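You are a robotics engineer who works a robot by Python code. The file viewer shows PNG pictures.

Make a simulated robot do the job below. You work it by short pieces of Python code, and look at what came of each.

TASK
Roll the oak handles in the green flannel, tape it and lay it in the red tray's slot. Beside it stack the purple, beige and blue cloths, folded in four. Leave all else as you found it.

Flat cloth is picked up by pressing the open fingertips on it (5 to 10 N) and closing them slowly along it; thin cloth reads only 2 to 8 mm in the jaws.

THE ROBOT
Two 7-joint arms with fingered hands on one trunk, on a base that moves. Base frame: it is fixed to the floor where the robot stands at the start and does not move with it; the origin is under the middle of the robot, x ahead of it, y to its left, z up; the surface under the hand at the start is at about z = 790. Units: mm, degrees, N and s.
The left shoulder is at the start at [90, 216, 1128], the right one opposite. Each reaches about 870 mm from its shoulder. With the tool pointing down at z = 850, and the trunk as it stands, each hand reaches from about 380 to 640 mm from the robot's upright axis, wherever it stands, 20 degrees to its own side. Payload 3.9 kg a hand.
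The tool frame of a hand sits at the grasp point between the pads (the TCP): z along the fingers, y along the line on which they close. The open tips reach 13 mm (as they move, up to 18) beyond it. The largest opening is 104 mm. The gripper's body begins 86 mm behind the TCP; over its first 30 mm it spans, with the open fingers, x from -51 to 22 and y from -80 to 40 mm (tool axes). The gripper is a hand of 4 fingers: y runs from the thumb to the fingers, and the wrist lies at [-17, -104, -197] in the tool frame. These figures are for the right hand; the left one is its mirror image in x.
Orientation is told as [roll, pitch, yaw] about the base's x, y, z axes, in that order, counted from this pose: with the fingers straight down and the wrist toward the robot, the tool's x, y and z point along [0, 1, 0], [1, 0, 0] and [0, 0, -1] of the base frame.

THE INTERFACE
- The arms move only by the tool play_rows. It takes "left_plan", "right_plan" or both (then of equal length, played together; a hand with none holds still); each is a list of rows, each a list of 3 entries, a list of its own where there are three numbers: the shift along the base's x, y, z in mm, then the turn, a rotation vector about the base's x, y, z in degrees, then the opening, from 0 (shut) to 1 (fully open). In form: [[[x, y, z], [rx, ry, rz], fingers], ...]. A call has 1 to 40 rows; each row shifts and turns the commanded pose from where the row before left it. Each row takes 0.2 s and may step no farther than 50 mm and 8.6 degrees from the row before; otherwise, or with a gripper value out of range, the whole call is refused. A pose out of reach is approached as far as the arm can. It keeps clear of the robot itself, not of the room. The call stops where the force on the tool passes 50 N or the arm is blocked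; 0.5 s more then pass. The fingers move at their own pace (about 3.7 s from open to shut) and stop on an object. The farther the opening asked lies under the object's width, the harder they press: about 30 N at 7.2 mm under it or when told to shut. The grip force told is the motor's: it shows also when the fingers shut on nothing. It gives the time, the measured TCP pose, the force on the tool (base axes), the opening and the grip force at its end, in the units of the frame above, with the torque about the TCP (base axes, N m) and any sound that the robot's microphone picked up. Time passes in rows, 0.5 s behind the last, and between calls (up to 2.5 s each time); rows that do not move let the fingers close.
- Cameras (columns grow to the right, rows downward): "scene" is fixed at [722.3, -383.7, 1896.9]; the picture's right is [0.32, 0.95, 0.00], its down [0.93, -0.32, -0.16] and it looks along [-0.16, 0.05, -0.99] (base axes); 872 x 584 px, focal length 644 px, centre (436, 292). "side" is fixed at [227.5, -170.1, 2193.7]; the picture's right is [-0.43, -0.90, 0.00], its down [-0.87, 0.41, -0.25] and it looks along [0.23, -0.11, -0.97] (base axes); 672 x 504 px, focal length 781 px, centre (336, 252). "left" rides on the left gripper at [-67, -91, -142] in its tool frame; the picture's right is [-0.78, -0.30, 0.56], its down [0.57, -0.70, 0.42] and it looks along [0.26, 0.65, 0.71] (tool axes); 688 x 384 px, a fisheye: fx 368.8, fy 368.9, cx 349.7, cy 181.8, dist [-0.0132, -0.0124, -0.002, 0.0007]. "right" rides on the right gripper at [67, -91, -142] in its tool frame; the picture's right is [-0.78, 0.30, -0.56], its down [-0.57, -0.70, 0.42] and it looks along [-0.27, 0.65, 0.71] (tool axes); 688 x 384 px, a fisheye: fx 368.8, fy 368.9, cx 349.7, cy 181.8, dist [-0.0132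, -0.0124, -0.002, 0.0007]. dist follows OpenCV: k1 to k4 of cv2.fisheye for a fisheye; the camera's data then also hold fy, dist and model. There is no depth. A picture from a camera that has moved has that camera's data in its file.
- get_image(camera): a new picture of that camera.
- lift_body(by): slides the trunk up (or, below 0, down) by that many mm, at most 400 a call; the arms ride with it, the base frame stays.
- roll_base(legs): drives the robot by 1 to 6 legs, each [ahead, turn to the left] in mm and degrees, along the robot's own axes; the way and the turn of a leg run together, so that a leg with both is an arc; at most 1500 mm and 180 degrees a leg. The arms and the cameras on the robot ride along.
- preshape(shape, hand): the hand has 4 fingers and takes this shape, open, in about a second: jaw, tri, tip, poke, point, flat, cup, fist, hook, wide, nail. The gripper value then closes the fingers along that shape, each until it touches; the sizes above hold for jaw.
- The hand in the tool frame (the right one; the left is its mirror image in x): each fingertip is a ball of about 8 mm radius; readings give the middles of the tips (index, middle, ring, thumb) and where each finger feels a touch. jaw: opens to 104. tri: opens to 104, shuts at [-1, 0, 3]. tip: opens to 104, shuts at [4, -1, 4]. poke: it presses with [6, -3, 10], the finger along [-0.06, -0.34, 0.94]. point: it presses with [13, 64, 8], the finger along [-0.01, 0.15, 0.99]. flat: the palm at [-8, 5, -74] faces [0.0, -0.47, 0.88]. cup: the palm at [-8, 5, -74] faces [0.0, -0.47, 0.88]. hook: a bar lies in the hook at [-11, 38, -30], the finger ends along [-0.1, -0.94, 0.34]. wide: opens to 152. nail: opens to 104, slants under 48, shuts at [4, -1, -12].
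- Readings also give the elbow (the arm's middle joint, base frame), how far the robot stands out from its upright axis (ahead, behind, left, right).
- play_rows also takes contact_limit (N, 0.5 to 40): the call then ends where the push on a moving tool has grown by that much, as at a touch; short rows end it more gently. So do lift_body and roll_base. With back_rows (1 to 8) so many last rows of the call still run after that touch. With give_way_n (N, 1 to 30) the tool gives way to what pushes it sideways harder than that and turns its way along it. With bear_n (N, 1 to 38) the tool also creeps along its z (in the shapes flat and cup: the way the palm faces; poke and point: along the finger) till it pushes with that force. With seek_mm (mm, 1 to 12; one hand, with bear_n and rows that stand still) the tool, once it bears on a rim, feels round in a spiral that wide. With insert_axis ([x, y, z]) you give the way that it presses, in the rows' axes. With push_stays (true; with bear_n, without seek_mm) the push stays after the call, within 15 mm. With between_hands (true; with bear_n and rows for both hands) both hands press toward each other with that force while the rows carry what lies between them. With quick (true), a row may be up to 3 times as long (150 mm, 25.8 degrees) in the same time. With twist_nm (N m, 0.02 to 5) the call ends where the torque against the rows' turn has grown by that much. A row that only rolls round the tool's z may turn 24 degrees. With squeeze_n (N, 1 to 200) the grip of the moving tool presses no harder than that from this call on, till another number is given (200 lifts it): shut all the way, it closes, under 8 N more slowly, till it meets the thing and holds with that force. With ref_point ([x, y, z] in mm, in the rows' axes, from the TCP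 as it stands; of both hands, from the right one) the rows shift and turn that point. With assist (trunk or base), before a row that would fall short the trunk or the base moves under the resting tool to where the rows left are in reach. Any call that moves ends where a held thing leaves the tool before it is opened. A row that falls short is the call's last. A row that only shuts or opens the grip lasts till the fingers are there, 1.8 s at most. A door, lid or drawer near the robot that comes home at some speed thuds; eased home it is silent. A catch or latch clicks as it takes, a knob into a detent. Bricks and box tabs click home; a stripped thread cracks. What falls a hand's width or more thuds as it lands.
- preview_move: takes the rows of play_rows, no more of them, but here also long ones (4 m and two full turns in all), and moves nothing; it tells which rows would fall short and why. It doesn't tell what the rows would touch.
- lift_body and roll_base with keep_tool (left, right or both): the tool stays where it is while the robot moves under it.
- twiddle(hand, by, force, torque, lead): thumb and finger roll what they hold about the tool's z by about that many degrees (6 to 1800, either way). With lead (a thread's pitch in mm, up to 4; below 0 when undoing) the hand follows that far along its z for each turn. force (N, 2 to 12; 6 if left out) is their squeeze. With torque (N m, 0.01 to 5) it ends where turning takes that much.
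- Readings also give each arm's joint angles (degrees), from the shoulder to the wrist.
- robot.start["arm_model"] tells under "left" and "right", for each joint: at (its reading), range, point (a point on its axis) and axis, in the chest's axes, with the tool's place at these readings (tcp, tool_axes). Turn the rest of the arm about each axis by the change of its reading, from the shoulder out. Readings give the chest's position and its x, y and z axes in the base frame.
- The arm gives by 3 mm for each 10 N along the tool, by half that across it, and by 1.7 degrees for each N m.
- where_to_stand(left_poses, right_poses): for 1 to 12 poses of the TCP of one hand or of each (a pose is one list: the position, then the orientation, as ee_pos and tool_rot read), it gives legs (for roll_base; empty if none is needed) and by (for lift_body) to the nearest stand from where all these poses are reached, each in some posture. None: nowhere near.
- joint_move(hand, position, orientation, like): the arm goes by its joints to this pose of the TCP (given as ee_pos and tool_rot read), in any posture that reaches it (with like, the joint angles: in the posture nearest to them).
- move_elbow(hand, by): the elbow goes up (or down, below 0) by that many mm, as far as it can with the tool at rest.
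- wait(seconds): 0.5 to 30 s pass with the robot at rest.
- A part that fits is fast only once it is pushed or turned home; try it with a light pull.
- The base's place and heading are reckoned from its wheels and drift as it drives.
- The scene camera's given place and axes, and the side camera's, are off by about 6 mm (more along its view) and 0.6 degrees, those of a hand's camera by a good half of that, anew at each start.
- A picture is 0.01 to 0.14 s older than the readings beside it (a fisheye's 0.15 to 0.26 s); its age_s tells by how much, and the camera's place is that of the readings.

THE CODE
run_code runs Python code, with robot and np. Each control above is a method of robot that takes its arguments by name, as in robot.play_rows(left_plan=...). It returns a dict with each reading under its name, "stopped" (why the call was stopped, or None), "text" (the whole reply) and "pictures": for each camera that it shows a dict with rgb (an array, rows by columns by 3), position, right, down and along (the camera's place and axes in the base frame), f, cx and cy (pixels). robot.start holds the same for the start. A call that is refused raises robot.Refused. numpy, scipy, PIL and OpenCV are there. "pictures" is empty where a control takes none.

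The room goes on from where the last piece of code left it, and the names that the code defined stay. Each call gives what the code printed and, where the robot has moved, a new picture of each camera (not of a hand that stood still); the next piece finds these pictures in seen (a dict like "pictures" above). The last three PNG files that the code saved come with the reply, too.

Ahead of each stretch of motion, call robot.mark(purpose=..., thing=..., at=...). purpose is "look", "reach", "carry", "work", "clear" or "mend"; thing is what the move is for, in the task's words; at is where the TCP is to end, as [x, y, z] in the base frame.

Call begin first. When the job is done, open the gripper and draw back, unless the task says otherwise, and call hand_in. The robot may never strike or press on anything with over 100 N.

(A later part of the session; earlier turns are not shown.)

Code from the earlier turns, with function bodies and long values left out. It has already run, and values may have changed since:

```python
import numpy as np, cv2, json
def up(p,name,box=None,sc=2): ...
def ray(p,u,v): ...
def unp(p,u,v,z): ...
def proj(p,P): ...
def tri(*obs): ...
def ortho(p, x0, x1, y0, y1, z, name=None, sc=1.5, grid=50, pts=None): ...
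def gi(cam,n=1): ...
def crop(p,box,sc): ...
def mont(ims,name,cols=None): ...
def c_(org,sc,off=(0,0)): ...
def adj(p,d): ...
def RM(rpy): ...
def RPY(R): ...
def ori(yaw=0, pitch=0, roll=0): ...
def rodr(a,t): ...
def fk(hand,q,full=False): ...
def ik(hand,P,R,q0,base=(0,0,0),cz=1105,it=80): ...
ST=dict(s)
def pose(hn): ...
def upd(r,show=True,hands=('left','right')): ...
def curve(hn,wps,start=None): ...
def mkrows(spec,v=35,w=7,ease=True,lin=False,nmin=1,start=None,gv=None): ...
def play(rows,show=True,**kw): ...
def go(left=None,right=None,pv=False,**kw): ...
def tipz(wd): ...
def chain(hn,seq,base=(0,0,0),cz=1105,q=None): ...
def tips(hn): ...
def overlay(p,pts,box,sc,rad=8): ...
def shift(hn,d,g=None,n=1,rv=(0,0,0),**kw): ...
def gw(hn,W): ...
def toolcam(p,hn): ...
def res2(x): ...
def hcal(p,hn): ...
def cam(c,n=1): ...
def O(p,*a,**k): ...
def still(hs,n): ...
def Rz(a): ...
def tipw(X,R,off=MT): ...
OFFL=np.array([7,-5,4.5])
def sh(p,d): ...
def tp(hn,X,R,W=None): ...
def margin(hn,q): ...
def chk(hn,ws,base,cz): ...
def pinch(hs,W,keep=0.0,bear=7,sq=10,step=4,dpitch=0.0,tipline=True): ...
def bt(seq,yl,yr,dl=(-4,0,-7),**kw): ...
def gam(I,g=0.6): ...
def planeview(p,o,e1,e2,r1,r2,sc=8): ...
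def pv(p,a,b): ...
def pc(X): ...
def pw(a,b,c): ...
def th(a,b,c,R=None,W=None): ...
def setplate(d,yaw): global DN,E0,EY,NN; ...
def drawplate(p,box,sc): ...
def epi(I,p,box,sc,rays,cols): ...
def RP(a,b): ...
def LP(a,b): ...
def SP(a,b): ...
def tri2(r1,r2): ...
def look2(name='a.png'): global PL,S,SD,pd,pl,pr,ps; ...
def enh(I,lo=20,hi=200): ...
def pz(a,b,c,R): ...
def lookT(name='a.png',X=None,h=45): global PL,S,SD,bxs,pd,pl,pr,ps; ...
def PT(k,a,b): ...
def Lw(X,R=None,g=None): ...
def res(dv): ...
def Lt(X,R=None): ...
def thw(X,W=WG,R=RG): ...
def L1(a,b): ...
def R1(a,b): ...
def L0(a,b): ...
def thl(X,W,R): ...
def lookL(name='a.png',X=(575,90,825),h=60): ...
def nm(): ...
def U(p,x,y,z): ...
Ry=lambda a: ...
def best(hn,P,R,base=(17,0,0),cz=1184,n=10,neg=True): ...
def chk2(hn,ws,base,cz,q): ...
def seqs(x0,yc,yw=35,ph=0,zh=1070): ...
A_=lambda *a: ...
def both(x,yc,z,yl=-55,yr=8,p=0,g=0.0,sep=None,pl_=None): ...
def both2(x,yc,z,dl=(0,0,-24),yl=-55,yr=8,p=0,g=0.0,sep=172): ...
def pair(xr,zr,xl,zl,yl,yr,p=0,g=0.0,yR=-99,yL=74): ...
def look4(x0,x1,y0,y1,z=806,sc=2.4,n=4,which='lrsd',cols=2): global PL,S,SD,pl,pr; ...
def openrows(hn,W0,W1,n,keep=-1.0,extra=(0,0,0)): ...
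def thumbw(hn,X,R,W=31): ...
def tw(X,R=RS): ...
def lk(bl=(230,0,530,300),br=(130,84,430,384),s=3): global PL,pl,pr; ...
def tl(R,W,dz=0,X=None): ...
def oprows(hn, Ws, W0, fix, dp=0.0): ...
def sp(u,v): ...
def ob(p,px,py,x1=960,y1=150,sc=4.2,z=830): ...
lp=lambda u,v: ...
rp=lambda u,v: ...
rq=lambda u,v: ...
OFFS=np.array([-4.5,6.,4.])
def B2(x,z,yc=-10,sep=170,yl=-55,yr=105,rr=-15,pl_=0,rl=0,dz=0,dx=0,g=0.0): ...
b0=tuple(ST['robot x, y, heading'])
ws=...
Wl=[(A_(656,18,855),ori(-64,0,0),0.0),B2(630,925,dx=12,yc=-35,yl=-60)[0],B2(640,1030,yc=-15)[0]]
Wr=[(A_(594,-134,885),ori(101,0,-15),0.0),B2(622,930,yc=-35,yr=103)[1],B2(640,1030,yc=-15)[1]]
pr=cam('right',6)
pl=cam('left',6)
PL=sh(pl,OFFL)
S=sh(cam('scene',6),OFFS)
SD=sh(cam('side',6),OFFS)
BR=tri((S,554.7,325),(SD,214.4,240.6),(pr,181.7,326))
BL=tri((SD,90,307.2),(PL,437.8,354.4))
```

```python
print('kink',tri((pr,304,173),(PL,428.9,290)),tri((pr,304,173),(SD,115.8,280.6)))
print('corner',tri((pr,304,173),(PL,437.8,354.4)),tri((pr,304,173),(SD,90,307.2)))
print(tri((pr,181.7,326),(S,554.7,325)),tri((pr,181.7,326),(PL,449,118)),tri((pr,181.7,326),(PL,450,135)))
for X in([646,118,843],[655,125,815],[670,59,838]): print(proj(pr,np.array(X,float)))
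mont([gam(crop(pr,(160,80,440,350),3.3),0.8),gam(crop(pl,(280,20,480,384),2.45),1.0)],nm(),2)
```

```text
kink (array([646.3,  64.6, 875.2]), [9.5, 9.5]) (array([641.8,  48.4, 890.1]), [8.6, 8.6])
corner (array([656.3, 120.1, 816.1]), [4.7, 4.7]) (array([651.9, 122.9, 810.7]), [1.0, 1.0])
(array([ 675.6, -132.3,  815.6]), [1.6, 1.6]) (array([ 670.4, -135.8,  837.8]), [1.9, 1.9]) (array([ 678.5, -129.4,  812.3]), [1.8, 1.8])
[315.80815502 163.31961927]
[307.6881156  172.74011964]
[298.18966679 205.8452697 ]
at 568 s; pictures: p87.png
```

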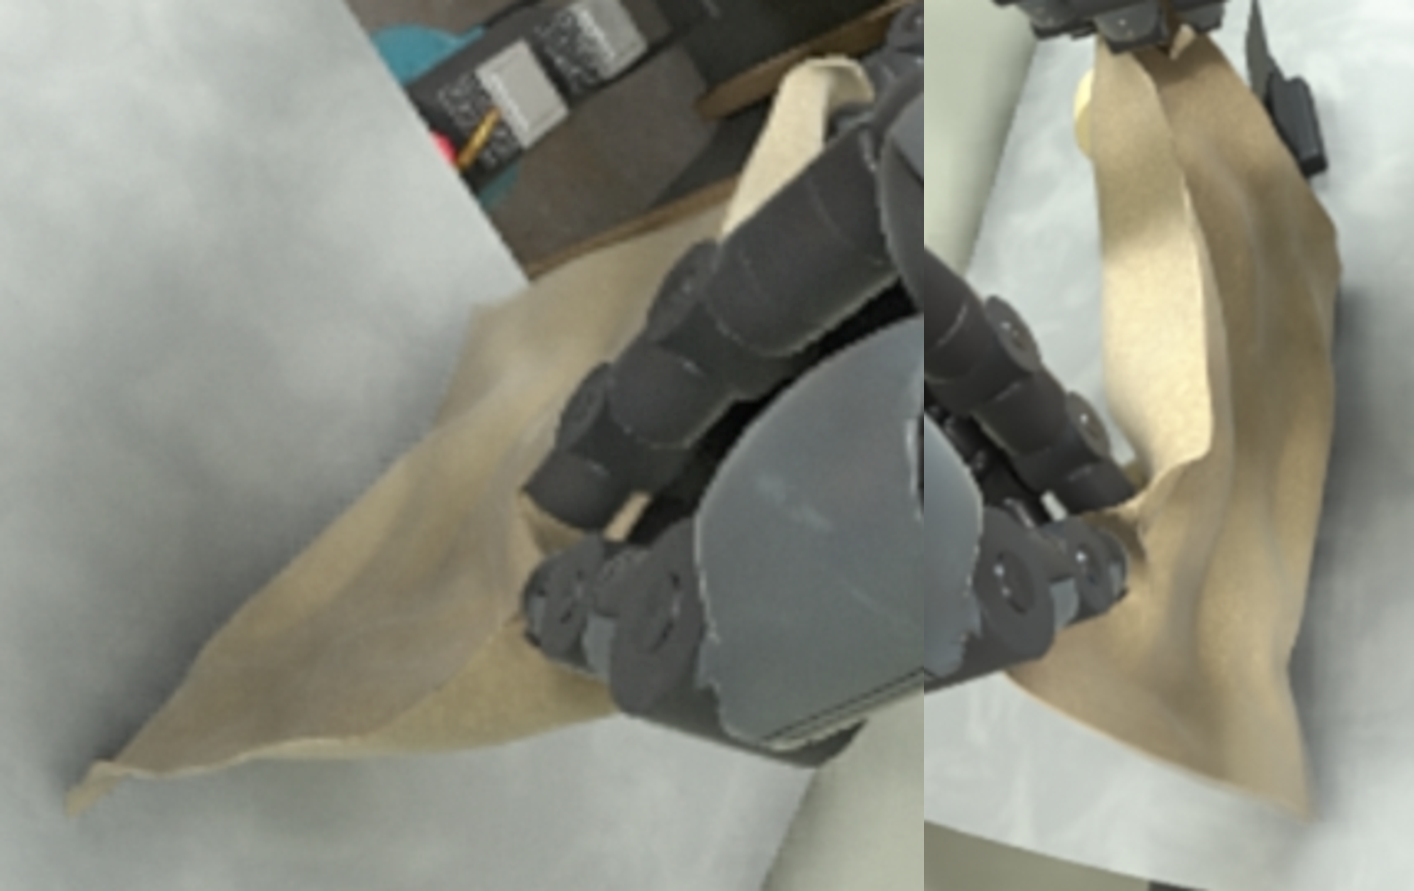

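```python
robot.mark(purpose="carry",thing="beige cloth",at=[530,-110,1045])
l,r_=B2(636,1045,yc=-17,sep=184)
go(left=[l],right=[r_],v=10)
r=upd(robot.roll_base(legs=[[-105,0]]))
pr=cam('right',6);pl=cam('left',6);PL=sh(pl,OFFL);S=sh(cam('scene',6),OFFS);SD=sh(cam('side',6),OFFS)
mont([gam(crop(pl,(200,0,688,384),1.8),1.0),gam(crop(pr,(0,0,488,384),1.8),0.8)],nm(),2)
mont([gam(crop(S,(490,120,730,340),3.6),1.0),gam(crop(SD,(70,180,310,400),3.6),1.0)],nm(),2)
```

```text
t 569.4 stopped: None base [106.7, 2.7, 0.7] chest z 1182.5
  left [629.0, 79.9, 1040.7] [-0.1, 0.1, -55.0] F [0.2, -0.9, -0.5] w 3.0 gf 22.1 elb [379.1, 364.0, 1021.0] q [39, 36, -20, 123, 62, -94, 5]
  right [635.7, -108.1, 1045.4] [-15.1, 0.0, 105.1] F [-0.5, 0.4, -0.7] w 1.2 gf 21.2 elb [365.1, -452.1, 1231.1] q [72, 77, -58, 115, 120, -61, -59]
   | left joints allow a turn about the tool's z of: [180.0, -150.0]
   | right joints allow a turn about the tool's z of: [190.0, -150.0]
t 571.1 stopped: None base [-0.3, -1.3, 0.4] chest z 1182.6
  left [529.1, 78.6, 1040.2] [-0.2, 0.1, -55.0] F [-0.1, -0.6, -0.4] w 3.0 gf 22.2 elb [277.7, 363.0, 1021.0] q [39, 36, -20, 123, 62, -94, 5]
  right [536.1, -110.2, 1044.6] [-15.1, 0.2, 104.7] F [-0.5, 0.8, -0.6] w 1.2 gf 22.3 elb [263.9, -453.0, 1230.9] q [72, 77, -58, 116, 120, -60, -59]
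at 572 s; pictures: scene, right, left, side, p88.png, p89.png
```

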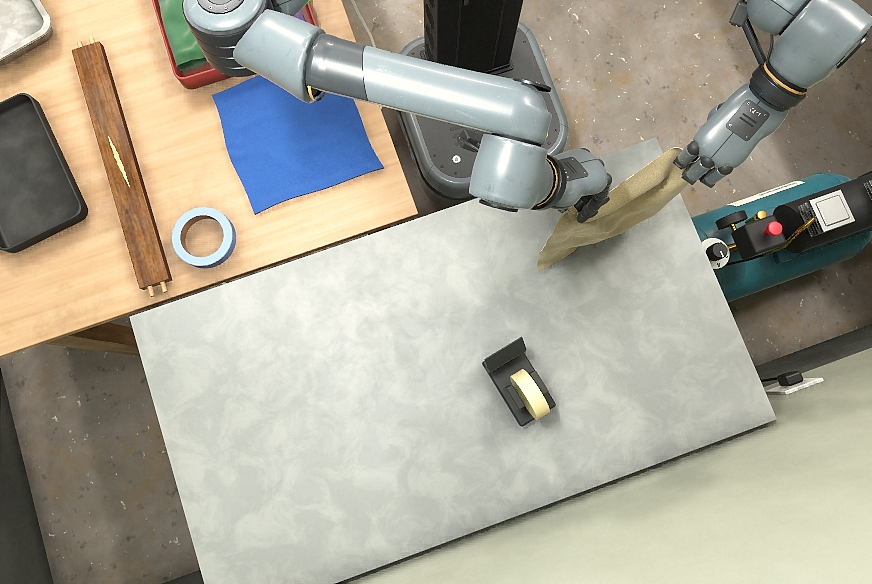

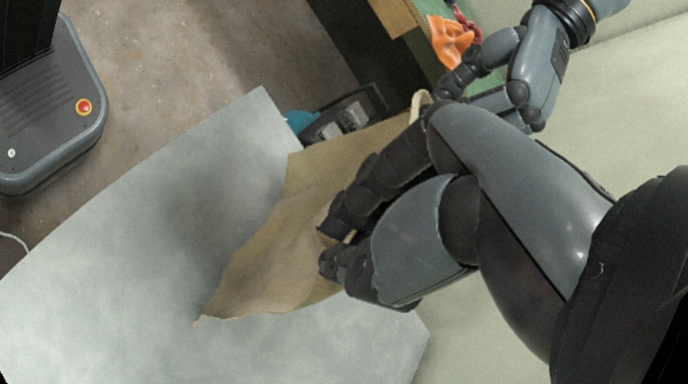

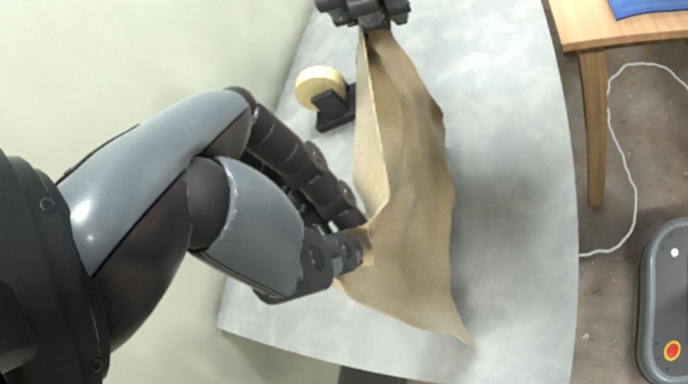

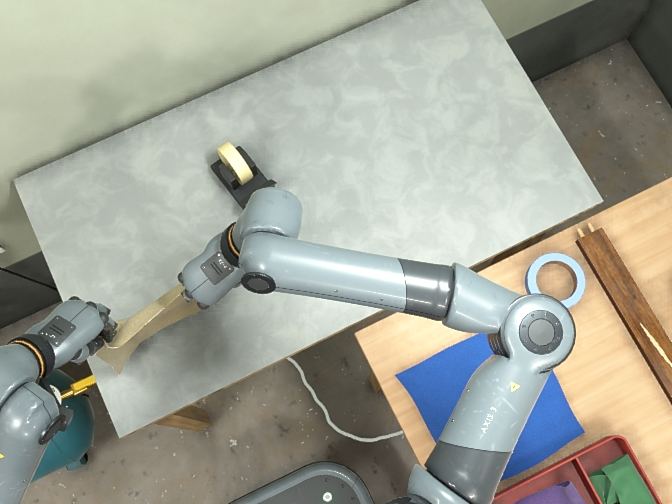

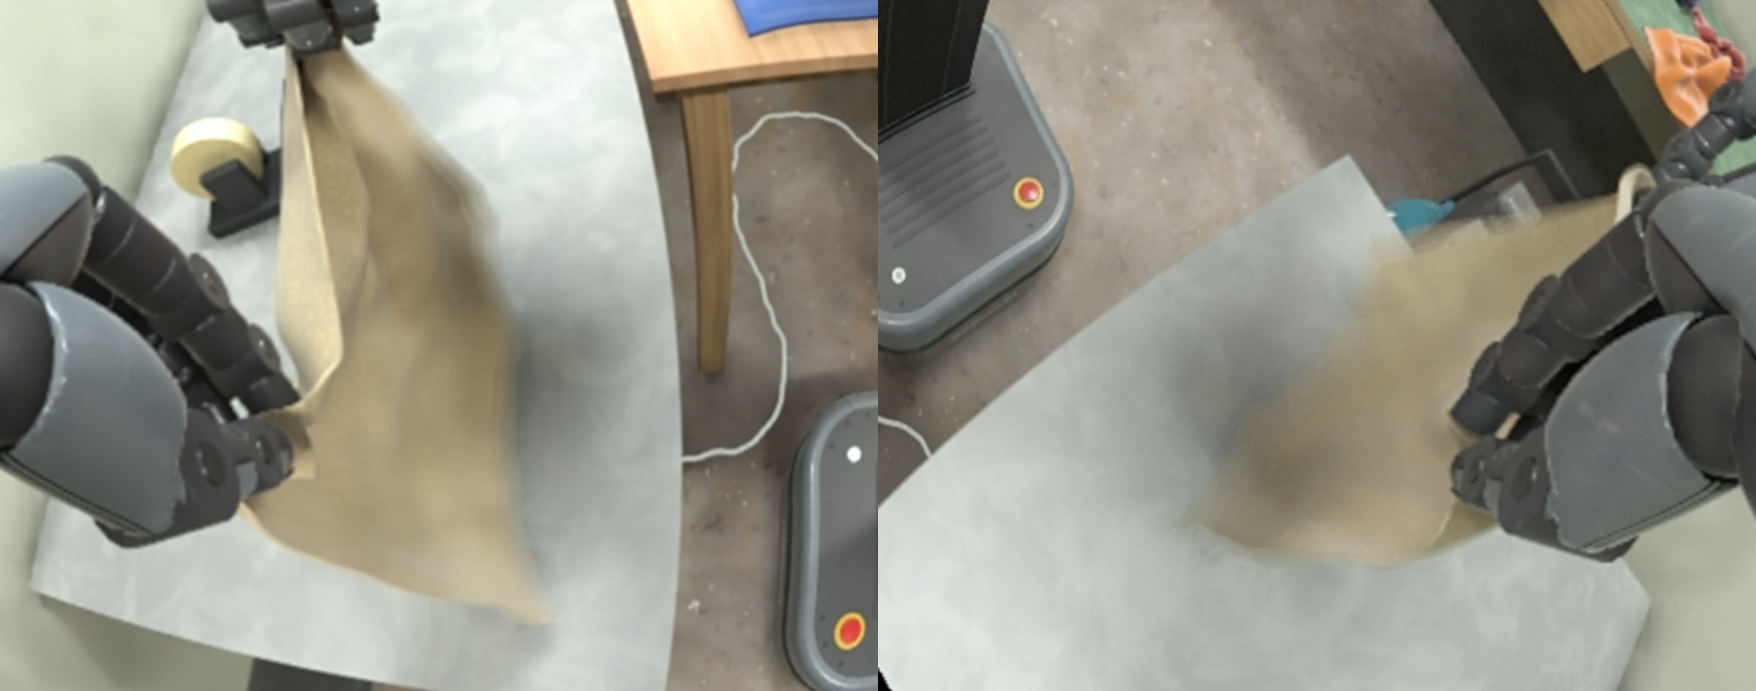

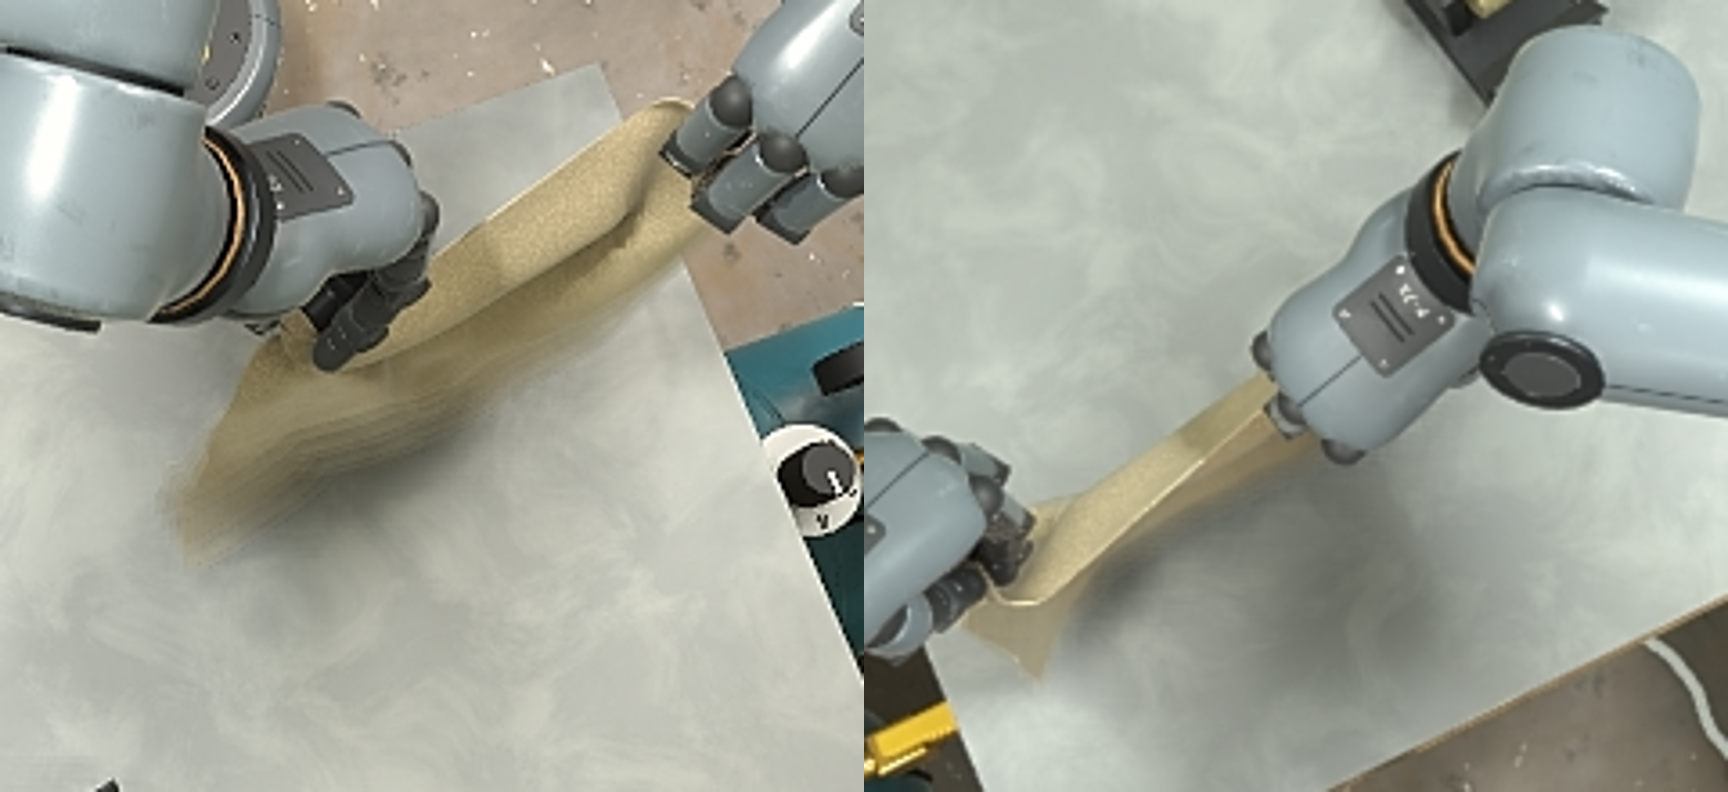

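```python
robot.mark(purpose="work",thing="beige cloth (first fold)",at=[718,-108,902])
path=[(545,1021),(575,1013),(615,1000),(660,972),(700,930),(718,902)]
ws=[B2(x,z,yc=-17,sep=182) for x,z in path]
go(left=[w[0] for w in ws],right=[w[1] for w in ws],pv=True)
a=cam('left',1);time_=None
import time as _t
b=cam('left',1);print(np.abs(a['rgb'].astype(int)-b['rgb']).mean())
mont([crop(a,(250,0,550,384),2),crop(b,(250,0,550,384),2)],nm(),2)
```

```text
9 rows: every row is in reach
left fingertips at the last pose, as now bent (base frame): [[708.0, 67.0, 894.0], [723.0, 79.0, 895.0], [736.0, 94.0, 897.0], [707.0, 82.0, 898.0]]
right fingertips at the last pose, as now bent (base frame): [[708.0, -100.0, 896.0], [725.0, -95.0, 901.0], [744.0, -97.0, 910.0], [718.0, -114.0, 900.0]]
11.859094900678295
at 572 s; pictures: scene, side, p90.png
```

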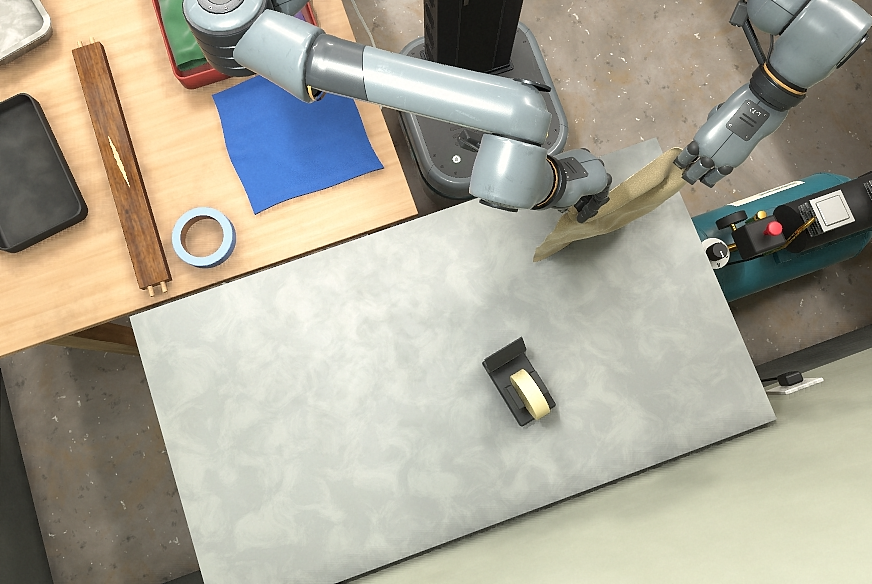

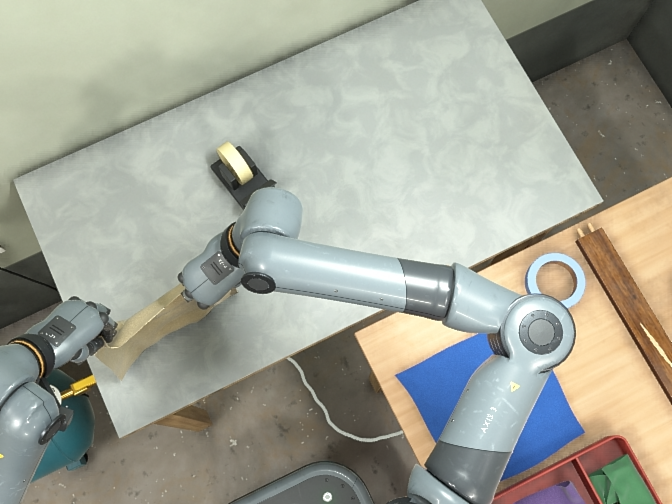

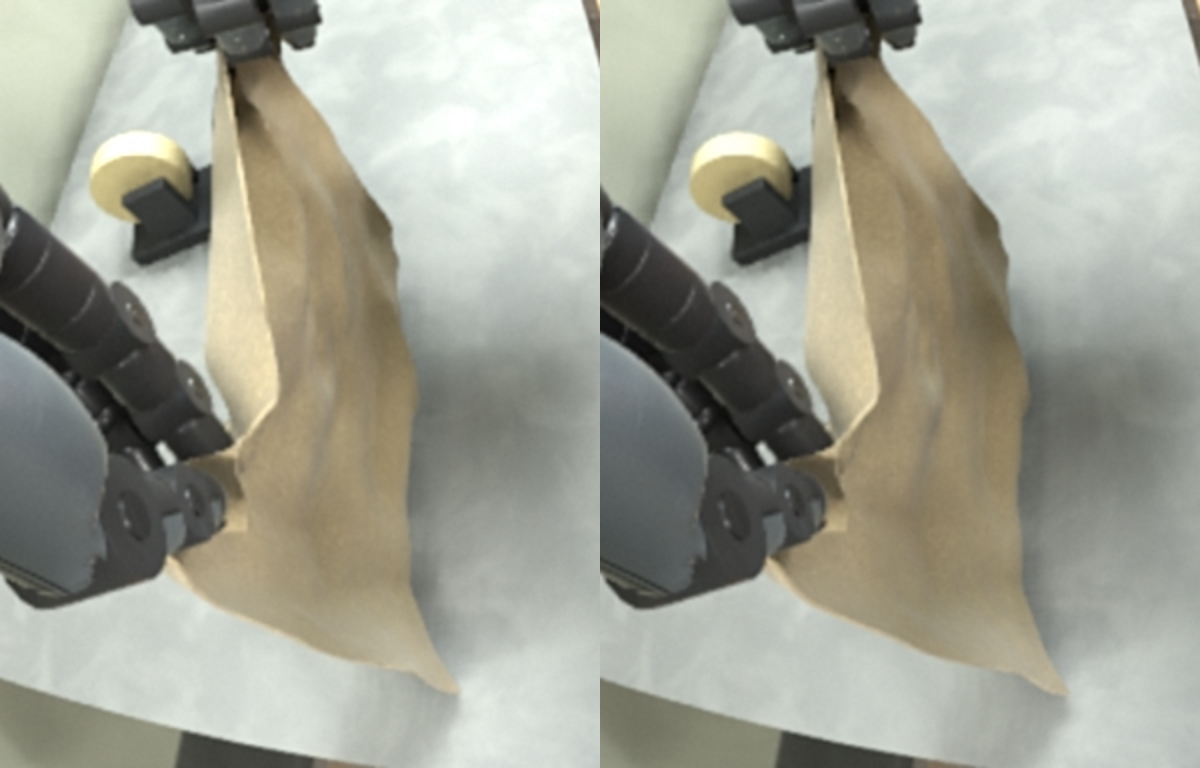

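```python
path=[(545,1021),(575,1013),(615,1000),(650,980)]
ws=[B2(x,z,yc=-17,sep=182) for x,z in path]
go(left=[w[0] for w in ws],right=[w[1] for w in ws],v=11)
pr=cam('right',4);pl=cam('left',4);PL=sh(pl,OFFL);S=sh(cam('scene',4),OFFS);SD=sh(cam('side',4),OFFS)
mont([gam(crop(pl,(200,0,688,384),1.8),1.0),gam(crop(pr,(0,0,488,384),1.8),0.8)],nm(),2)
```

```text
t 577.8 stopped: None base [-0.3, -1.3, 0.4] chest z 1182.6
  left [641.9, 79.0, 975.2] [0.1, -0.1, -55.1] F [-0.4, -0.3, -0.5] w 3.0 gf 22.0 elb [310.0, 329.0, 1035.9] q [46, 31, -26, 95, 60, -81, -10]
  right [649.2, -108.4, 980.4] [-15.1, -0.1, 104.6] F [-0.5, 0.2, -0.5] w 1.2 gf 21.8 elb [332.0, -388.1, 1185.0] q [72, 56, -62, 84, 116, -65, -73]
   | left joints allow a turn about the tool's z of: [80.0, -100.0]
   | right joints allow a turn about the tool's z of: [40.0, -120.0]
at 578 s; pictures: scene, right, left, side, p91.png
```

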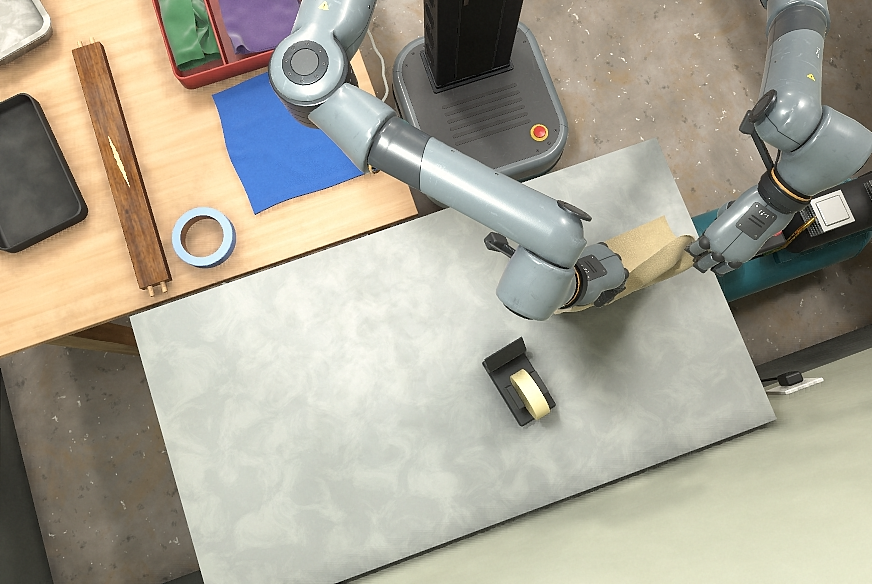

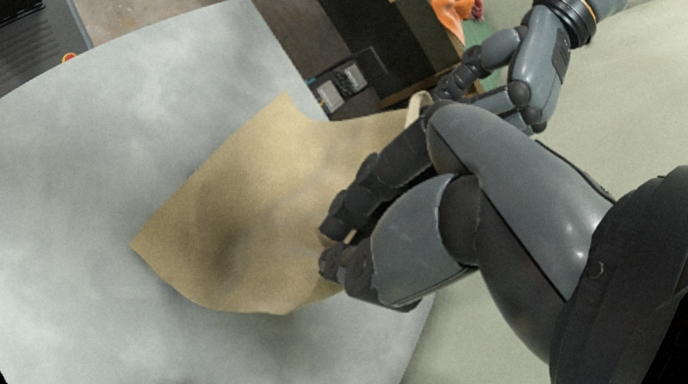

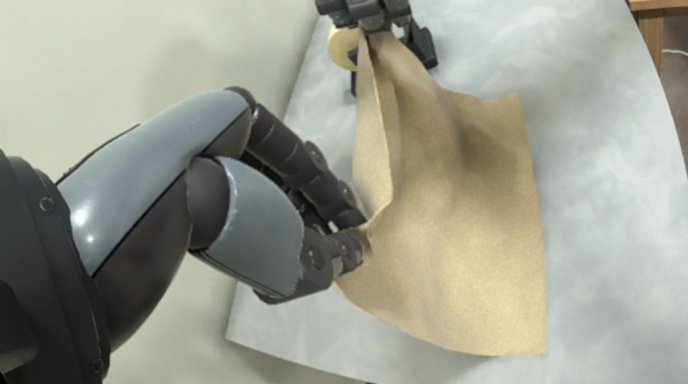

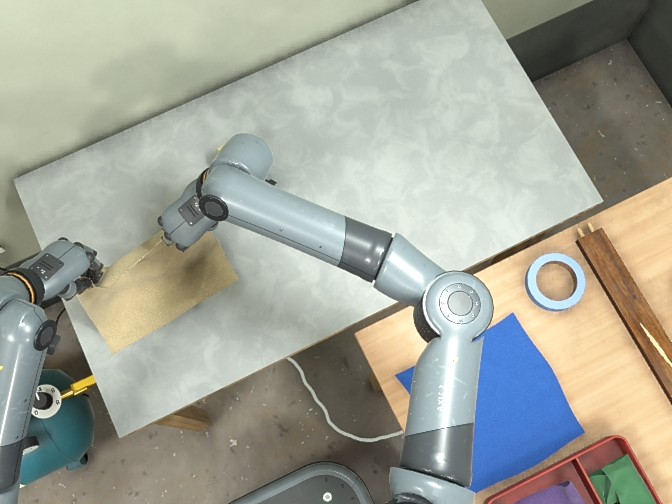

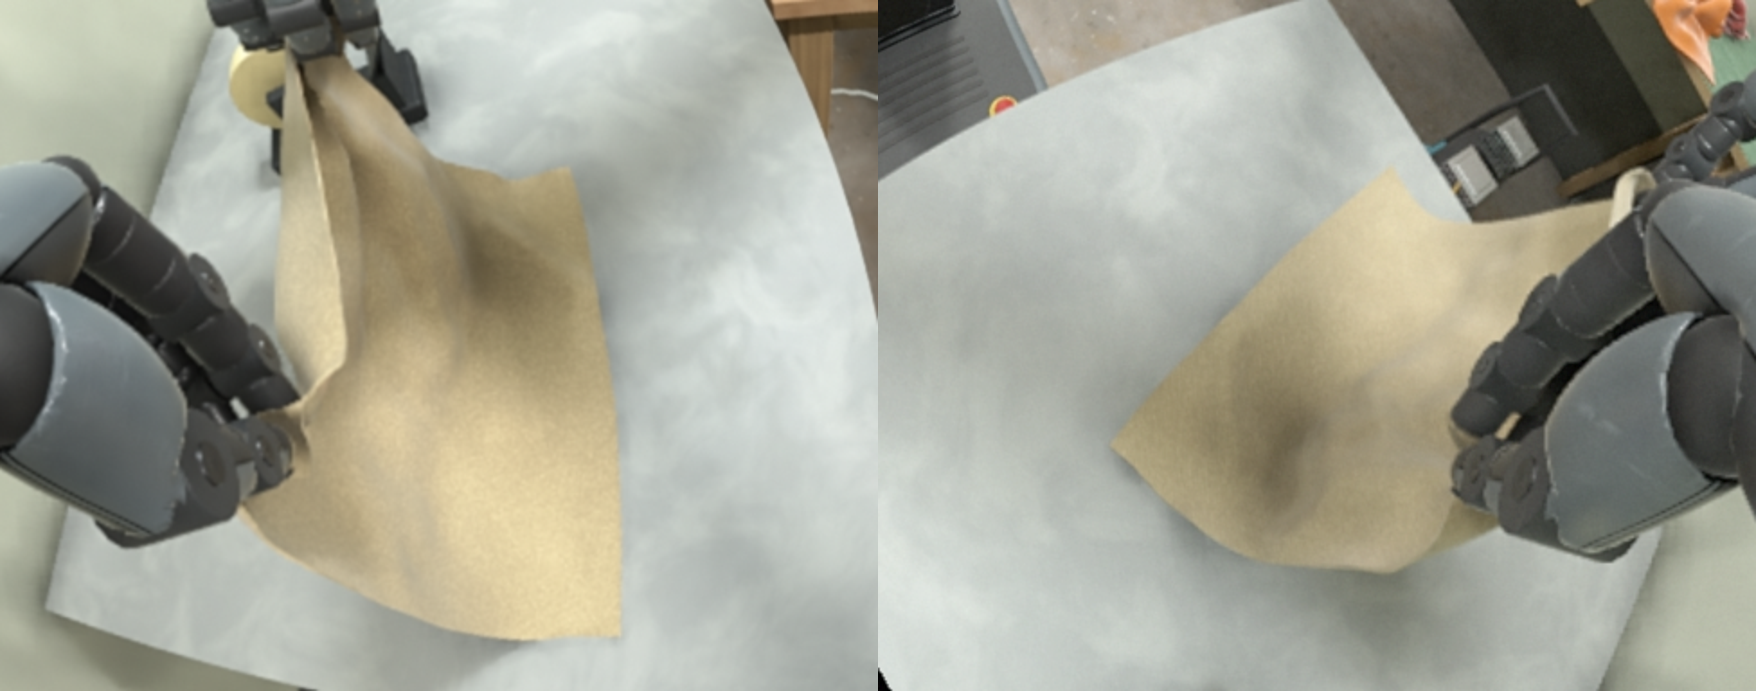

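```python
print(unp(PL,200+571/1.8,168/1.8,806),unp(PL,200+621/1.8,637/1.8,806),unp(pr,(1112-878)/1.8,445/1.8,806),unp(pr,(1394-878)/1.8,168/1.8,806))
path=[(675,952),(692,922),(695,903)]
ws=[B2(x,z,yc=-16,sep=182) for x,z in path]
go(left=[w[0] for w in ws],right=[w[1] for w in ws],v=11)
look4(500,780,-170,160,z=806,sc=2.6,n=4)
```

```text
[ 597.55328907 -141.33349076  806.        ] [564.84311557 114.89532419 806.        ] [ 593.8719918  -139.66516316  806.        ] [562.95237449 119.97846441 806.        ]
t 580.5 stopped: None base [-0.3, -1.3, 0.4] chest z 1183.5
  left [687.4, 79.9, 899.6] [0.2, -0.1, -55.1] F [-0.4, -0.3, -0.1] w 3.0 gf 21.9 elb [318.0, 303.0, 1032.7] q [48, 26, -30, 77, 59, -71, -20]
  right [694.4, -106.5, 902.9] [-15.0, -0.2, 105.1] F [-0.3, -0.4, -0.5] w 1.2 gf 21.9 elb [359.0, -332.0, 1147.9] q [70, 42, -63, 62, 114, -66, -86]
   | left joints allow a turn about the tool's z of: [40.0, -140.0]
   | right joints allow a turn about the tool's z of: [40.0, -30.0]
at 580 s; pictures: scene, right, left, side, p92.png
```

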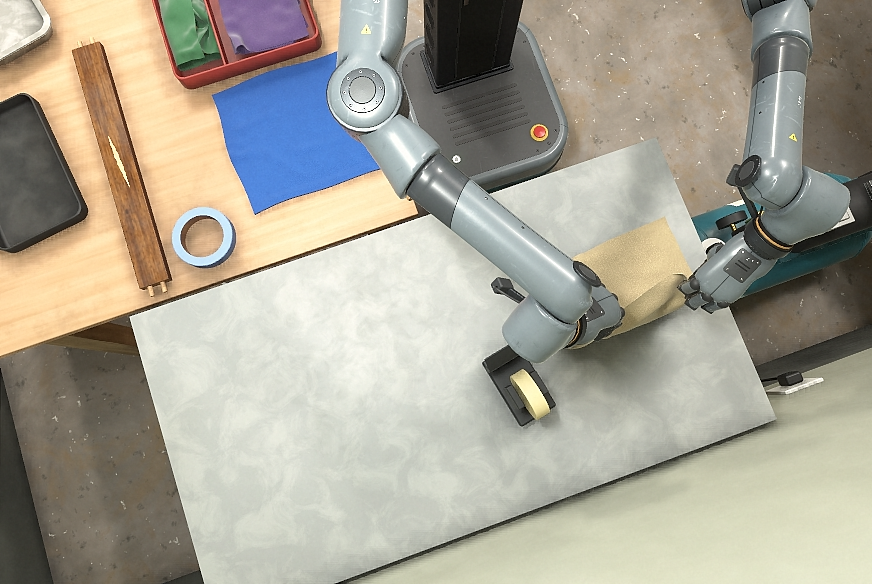

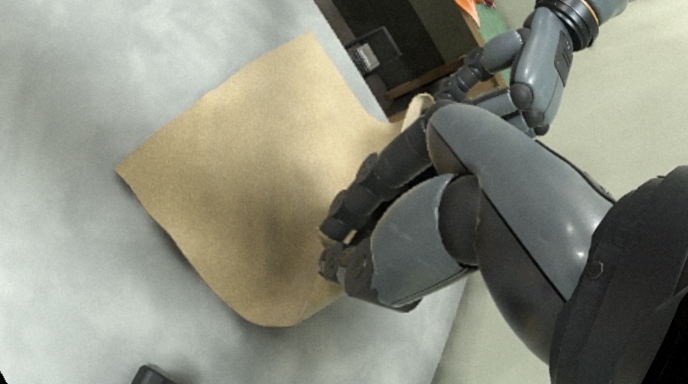

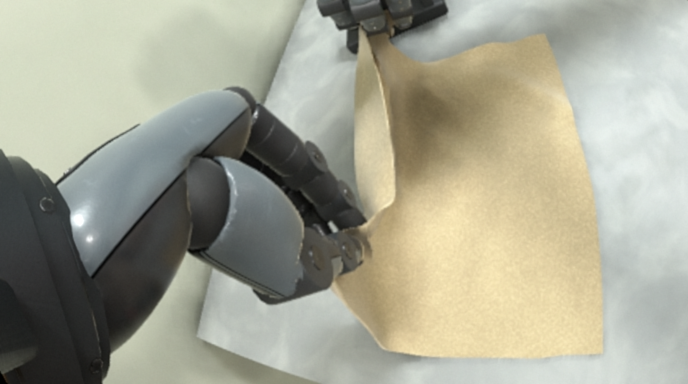

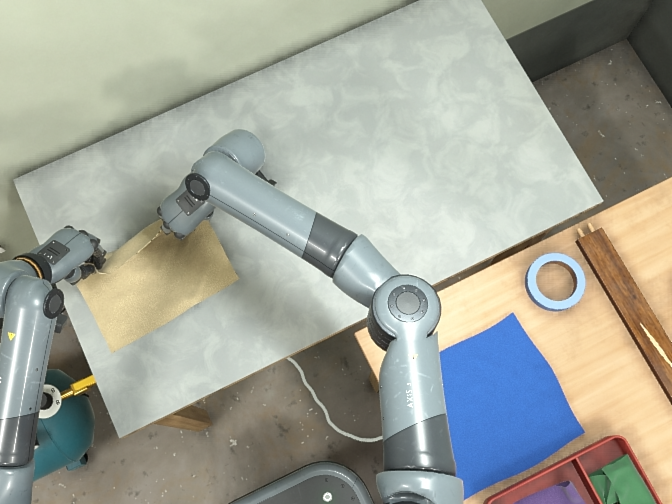

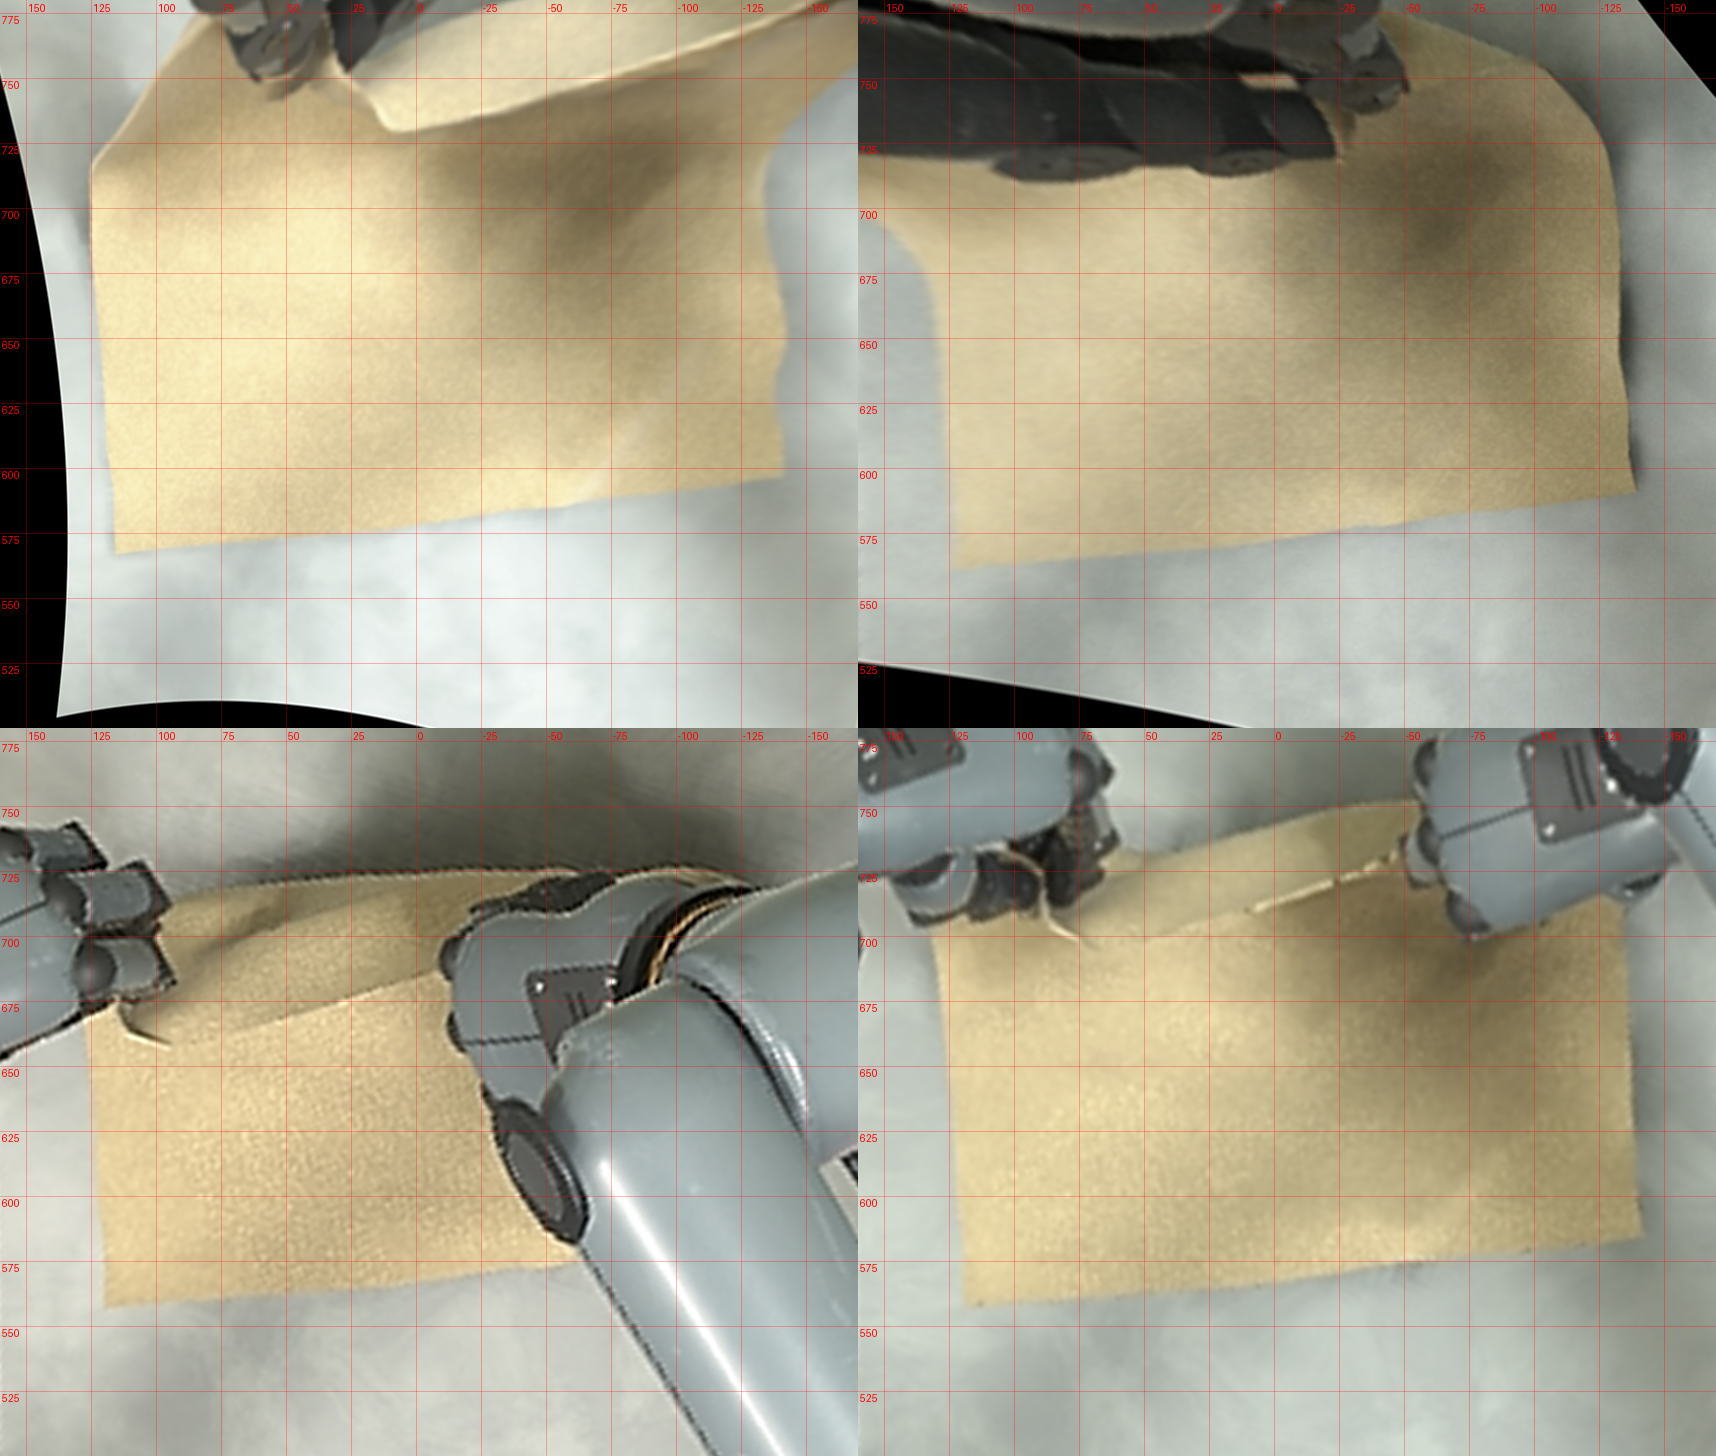

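```python
robot.mark(purpose="work",thing="beige cloth (first fold)",at=[603,-115,830])
ws=[B2(675,895,yc=-16,sep=183,yr=110,yl=-52),B2(648,878,yc=-17,sep=186,yr=120,yl=-48),B2(620,850,yc=-18,sep=190,yr=130,yl=-44)]
wf=B2(603,826,yc=-18,sep=192,yr=135,yl=-42)
b0=tuple(ST['robot x, y, heading'])
print(chk2('right',[w[1] for w in ws+[wf]],b0,1183,ST['right_joint angles']))
go(left=[w[0] for w in ws+[wf]],right=[w[1] for w in ws+[wf]],pv=True)
```

```text
['e0 m41 j6 -74', 'e0 m35 j6 -80', 'e0 m31 j6 -84', 'e0 m31 j6 -84']
6 rows: every row is in reach
left fingertips at the last pose, as now bent (base frame): [[598.0, 71.0, 817.0], [609.0, 86.0, 818.0], [618.0, 103.0, 820.0], [593.0, 86.0, 821.0]]
right fingertips at the last pose, as now bent (base frame): [[591.0, -112.0, 819.0], [604.0, -98.0, 824.0], [621.0, -91.0, 833.0], [607.0, -119.0, 824.0]]
at 580 s; pictures: scene, side
```

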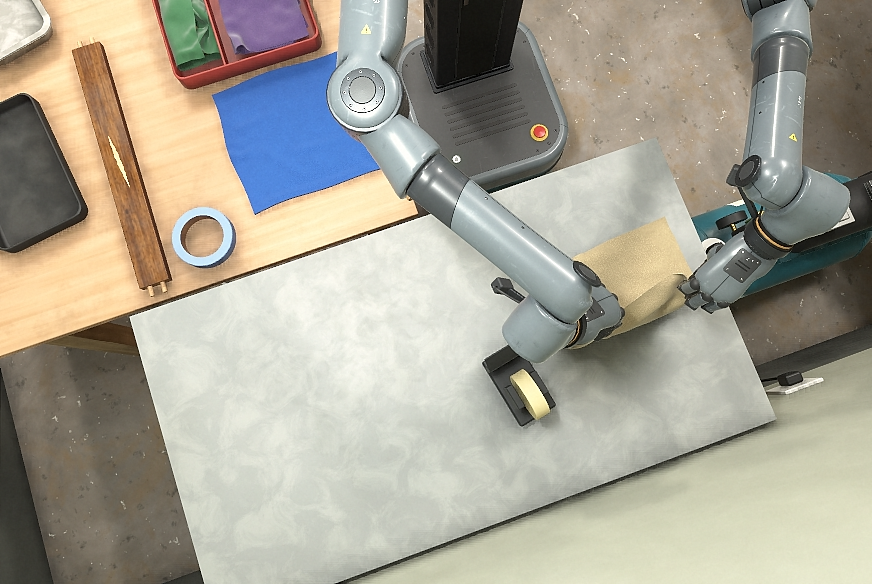

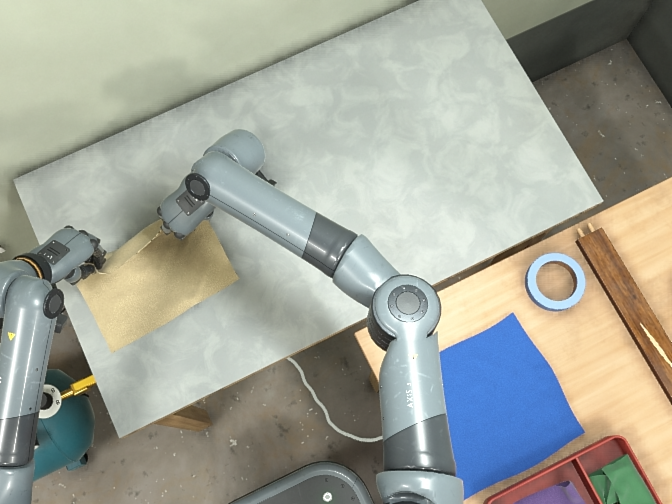

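```python
go(left=[w[0] for w in ws],right=[w[1] for w in ws],v=10,w=4)
look4(500,780,-170,160,z=806,sc=2.6,n=4)
mont([gam(crop(pl,(200,0,688,384),1.8),1.0),gam(crop(pr,(100,0,588,384),1.8),0.8)],nm(),2)
```

```text
t 583.0 stopped: None base [-0.3, -1.3, 0.4] chest z 1182.9
  left [613.9, 82.4, 844.8] [0.0, 0.2, -44.0] F [0.0, -0.2, -0.1] w 3.0 gf 21.9 elb [248.9, 333.0, 974.0] q [31, 29, -33, 98, 43, -68, -1]
  right [620.1, -112.8, 850.0] [-15.2, 0.3, 130.2] F [-0.3, 0.0, -0.5] w 1.2 gf 22.5 elb [345.0, -351.1, 1124.9] q [64, 44, -64, 70, 117, -76, -106]
   | left joints allow a turn about the tool's z of: [100.0, -130.0]
   | right joints allow a turn about the tool's z of: [60.0, -100.0]
at 583 s; pictures: scene, right, left, side, p93.png, p94.png
```

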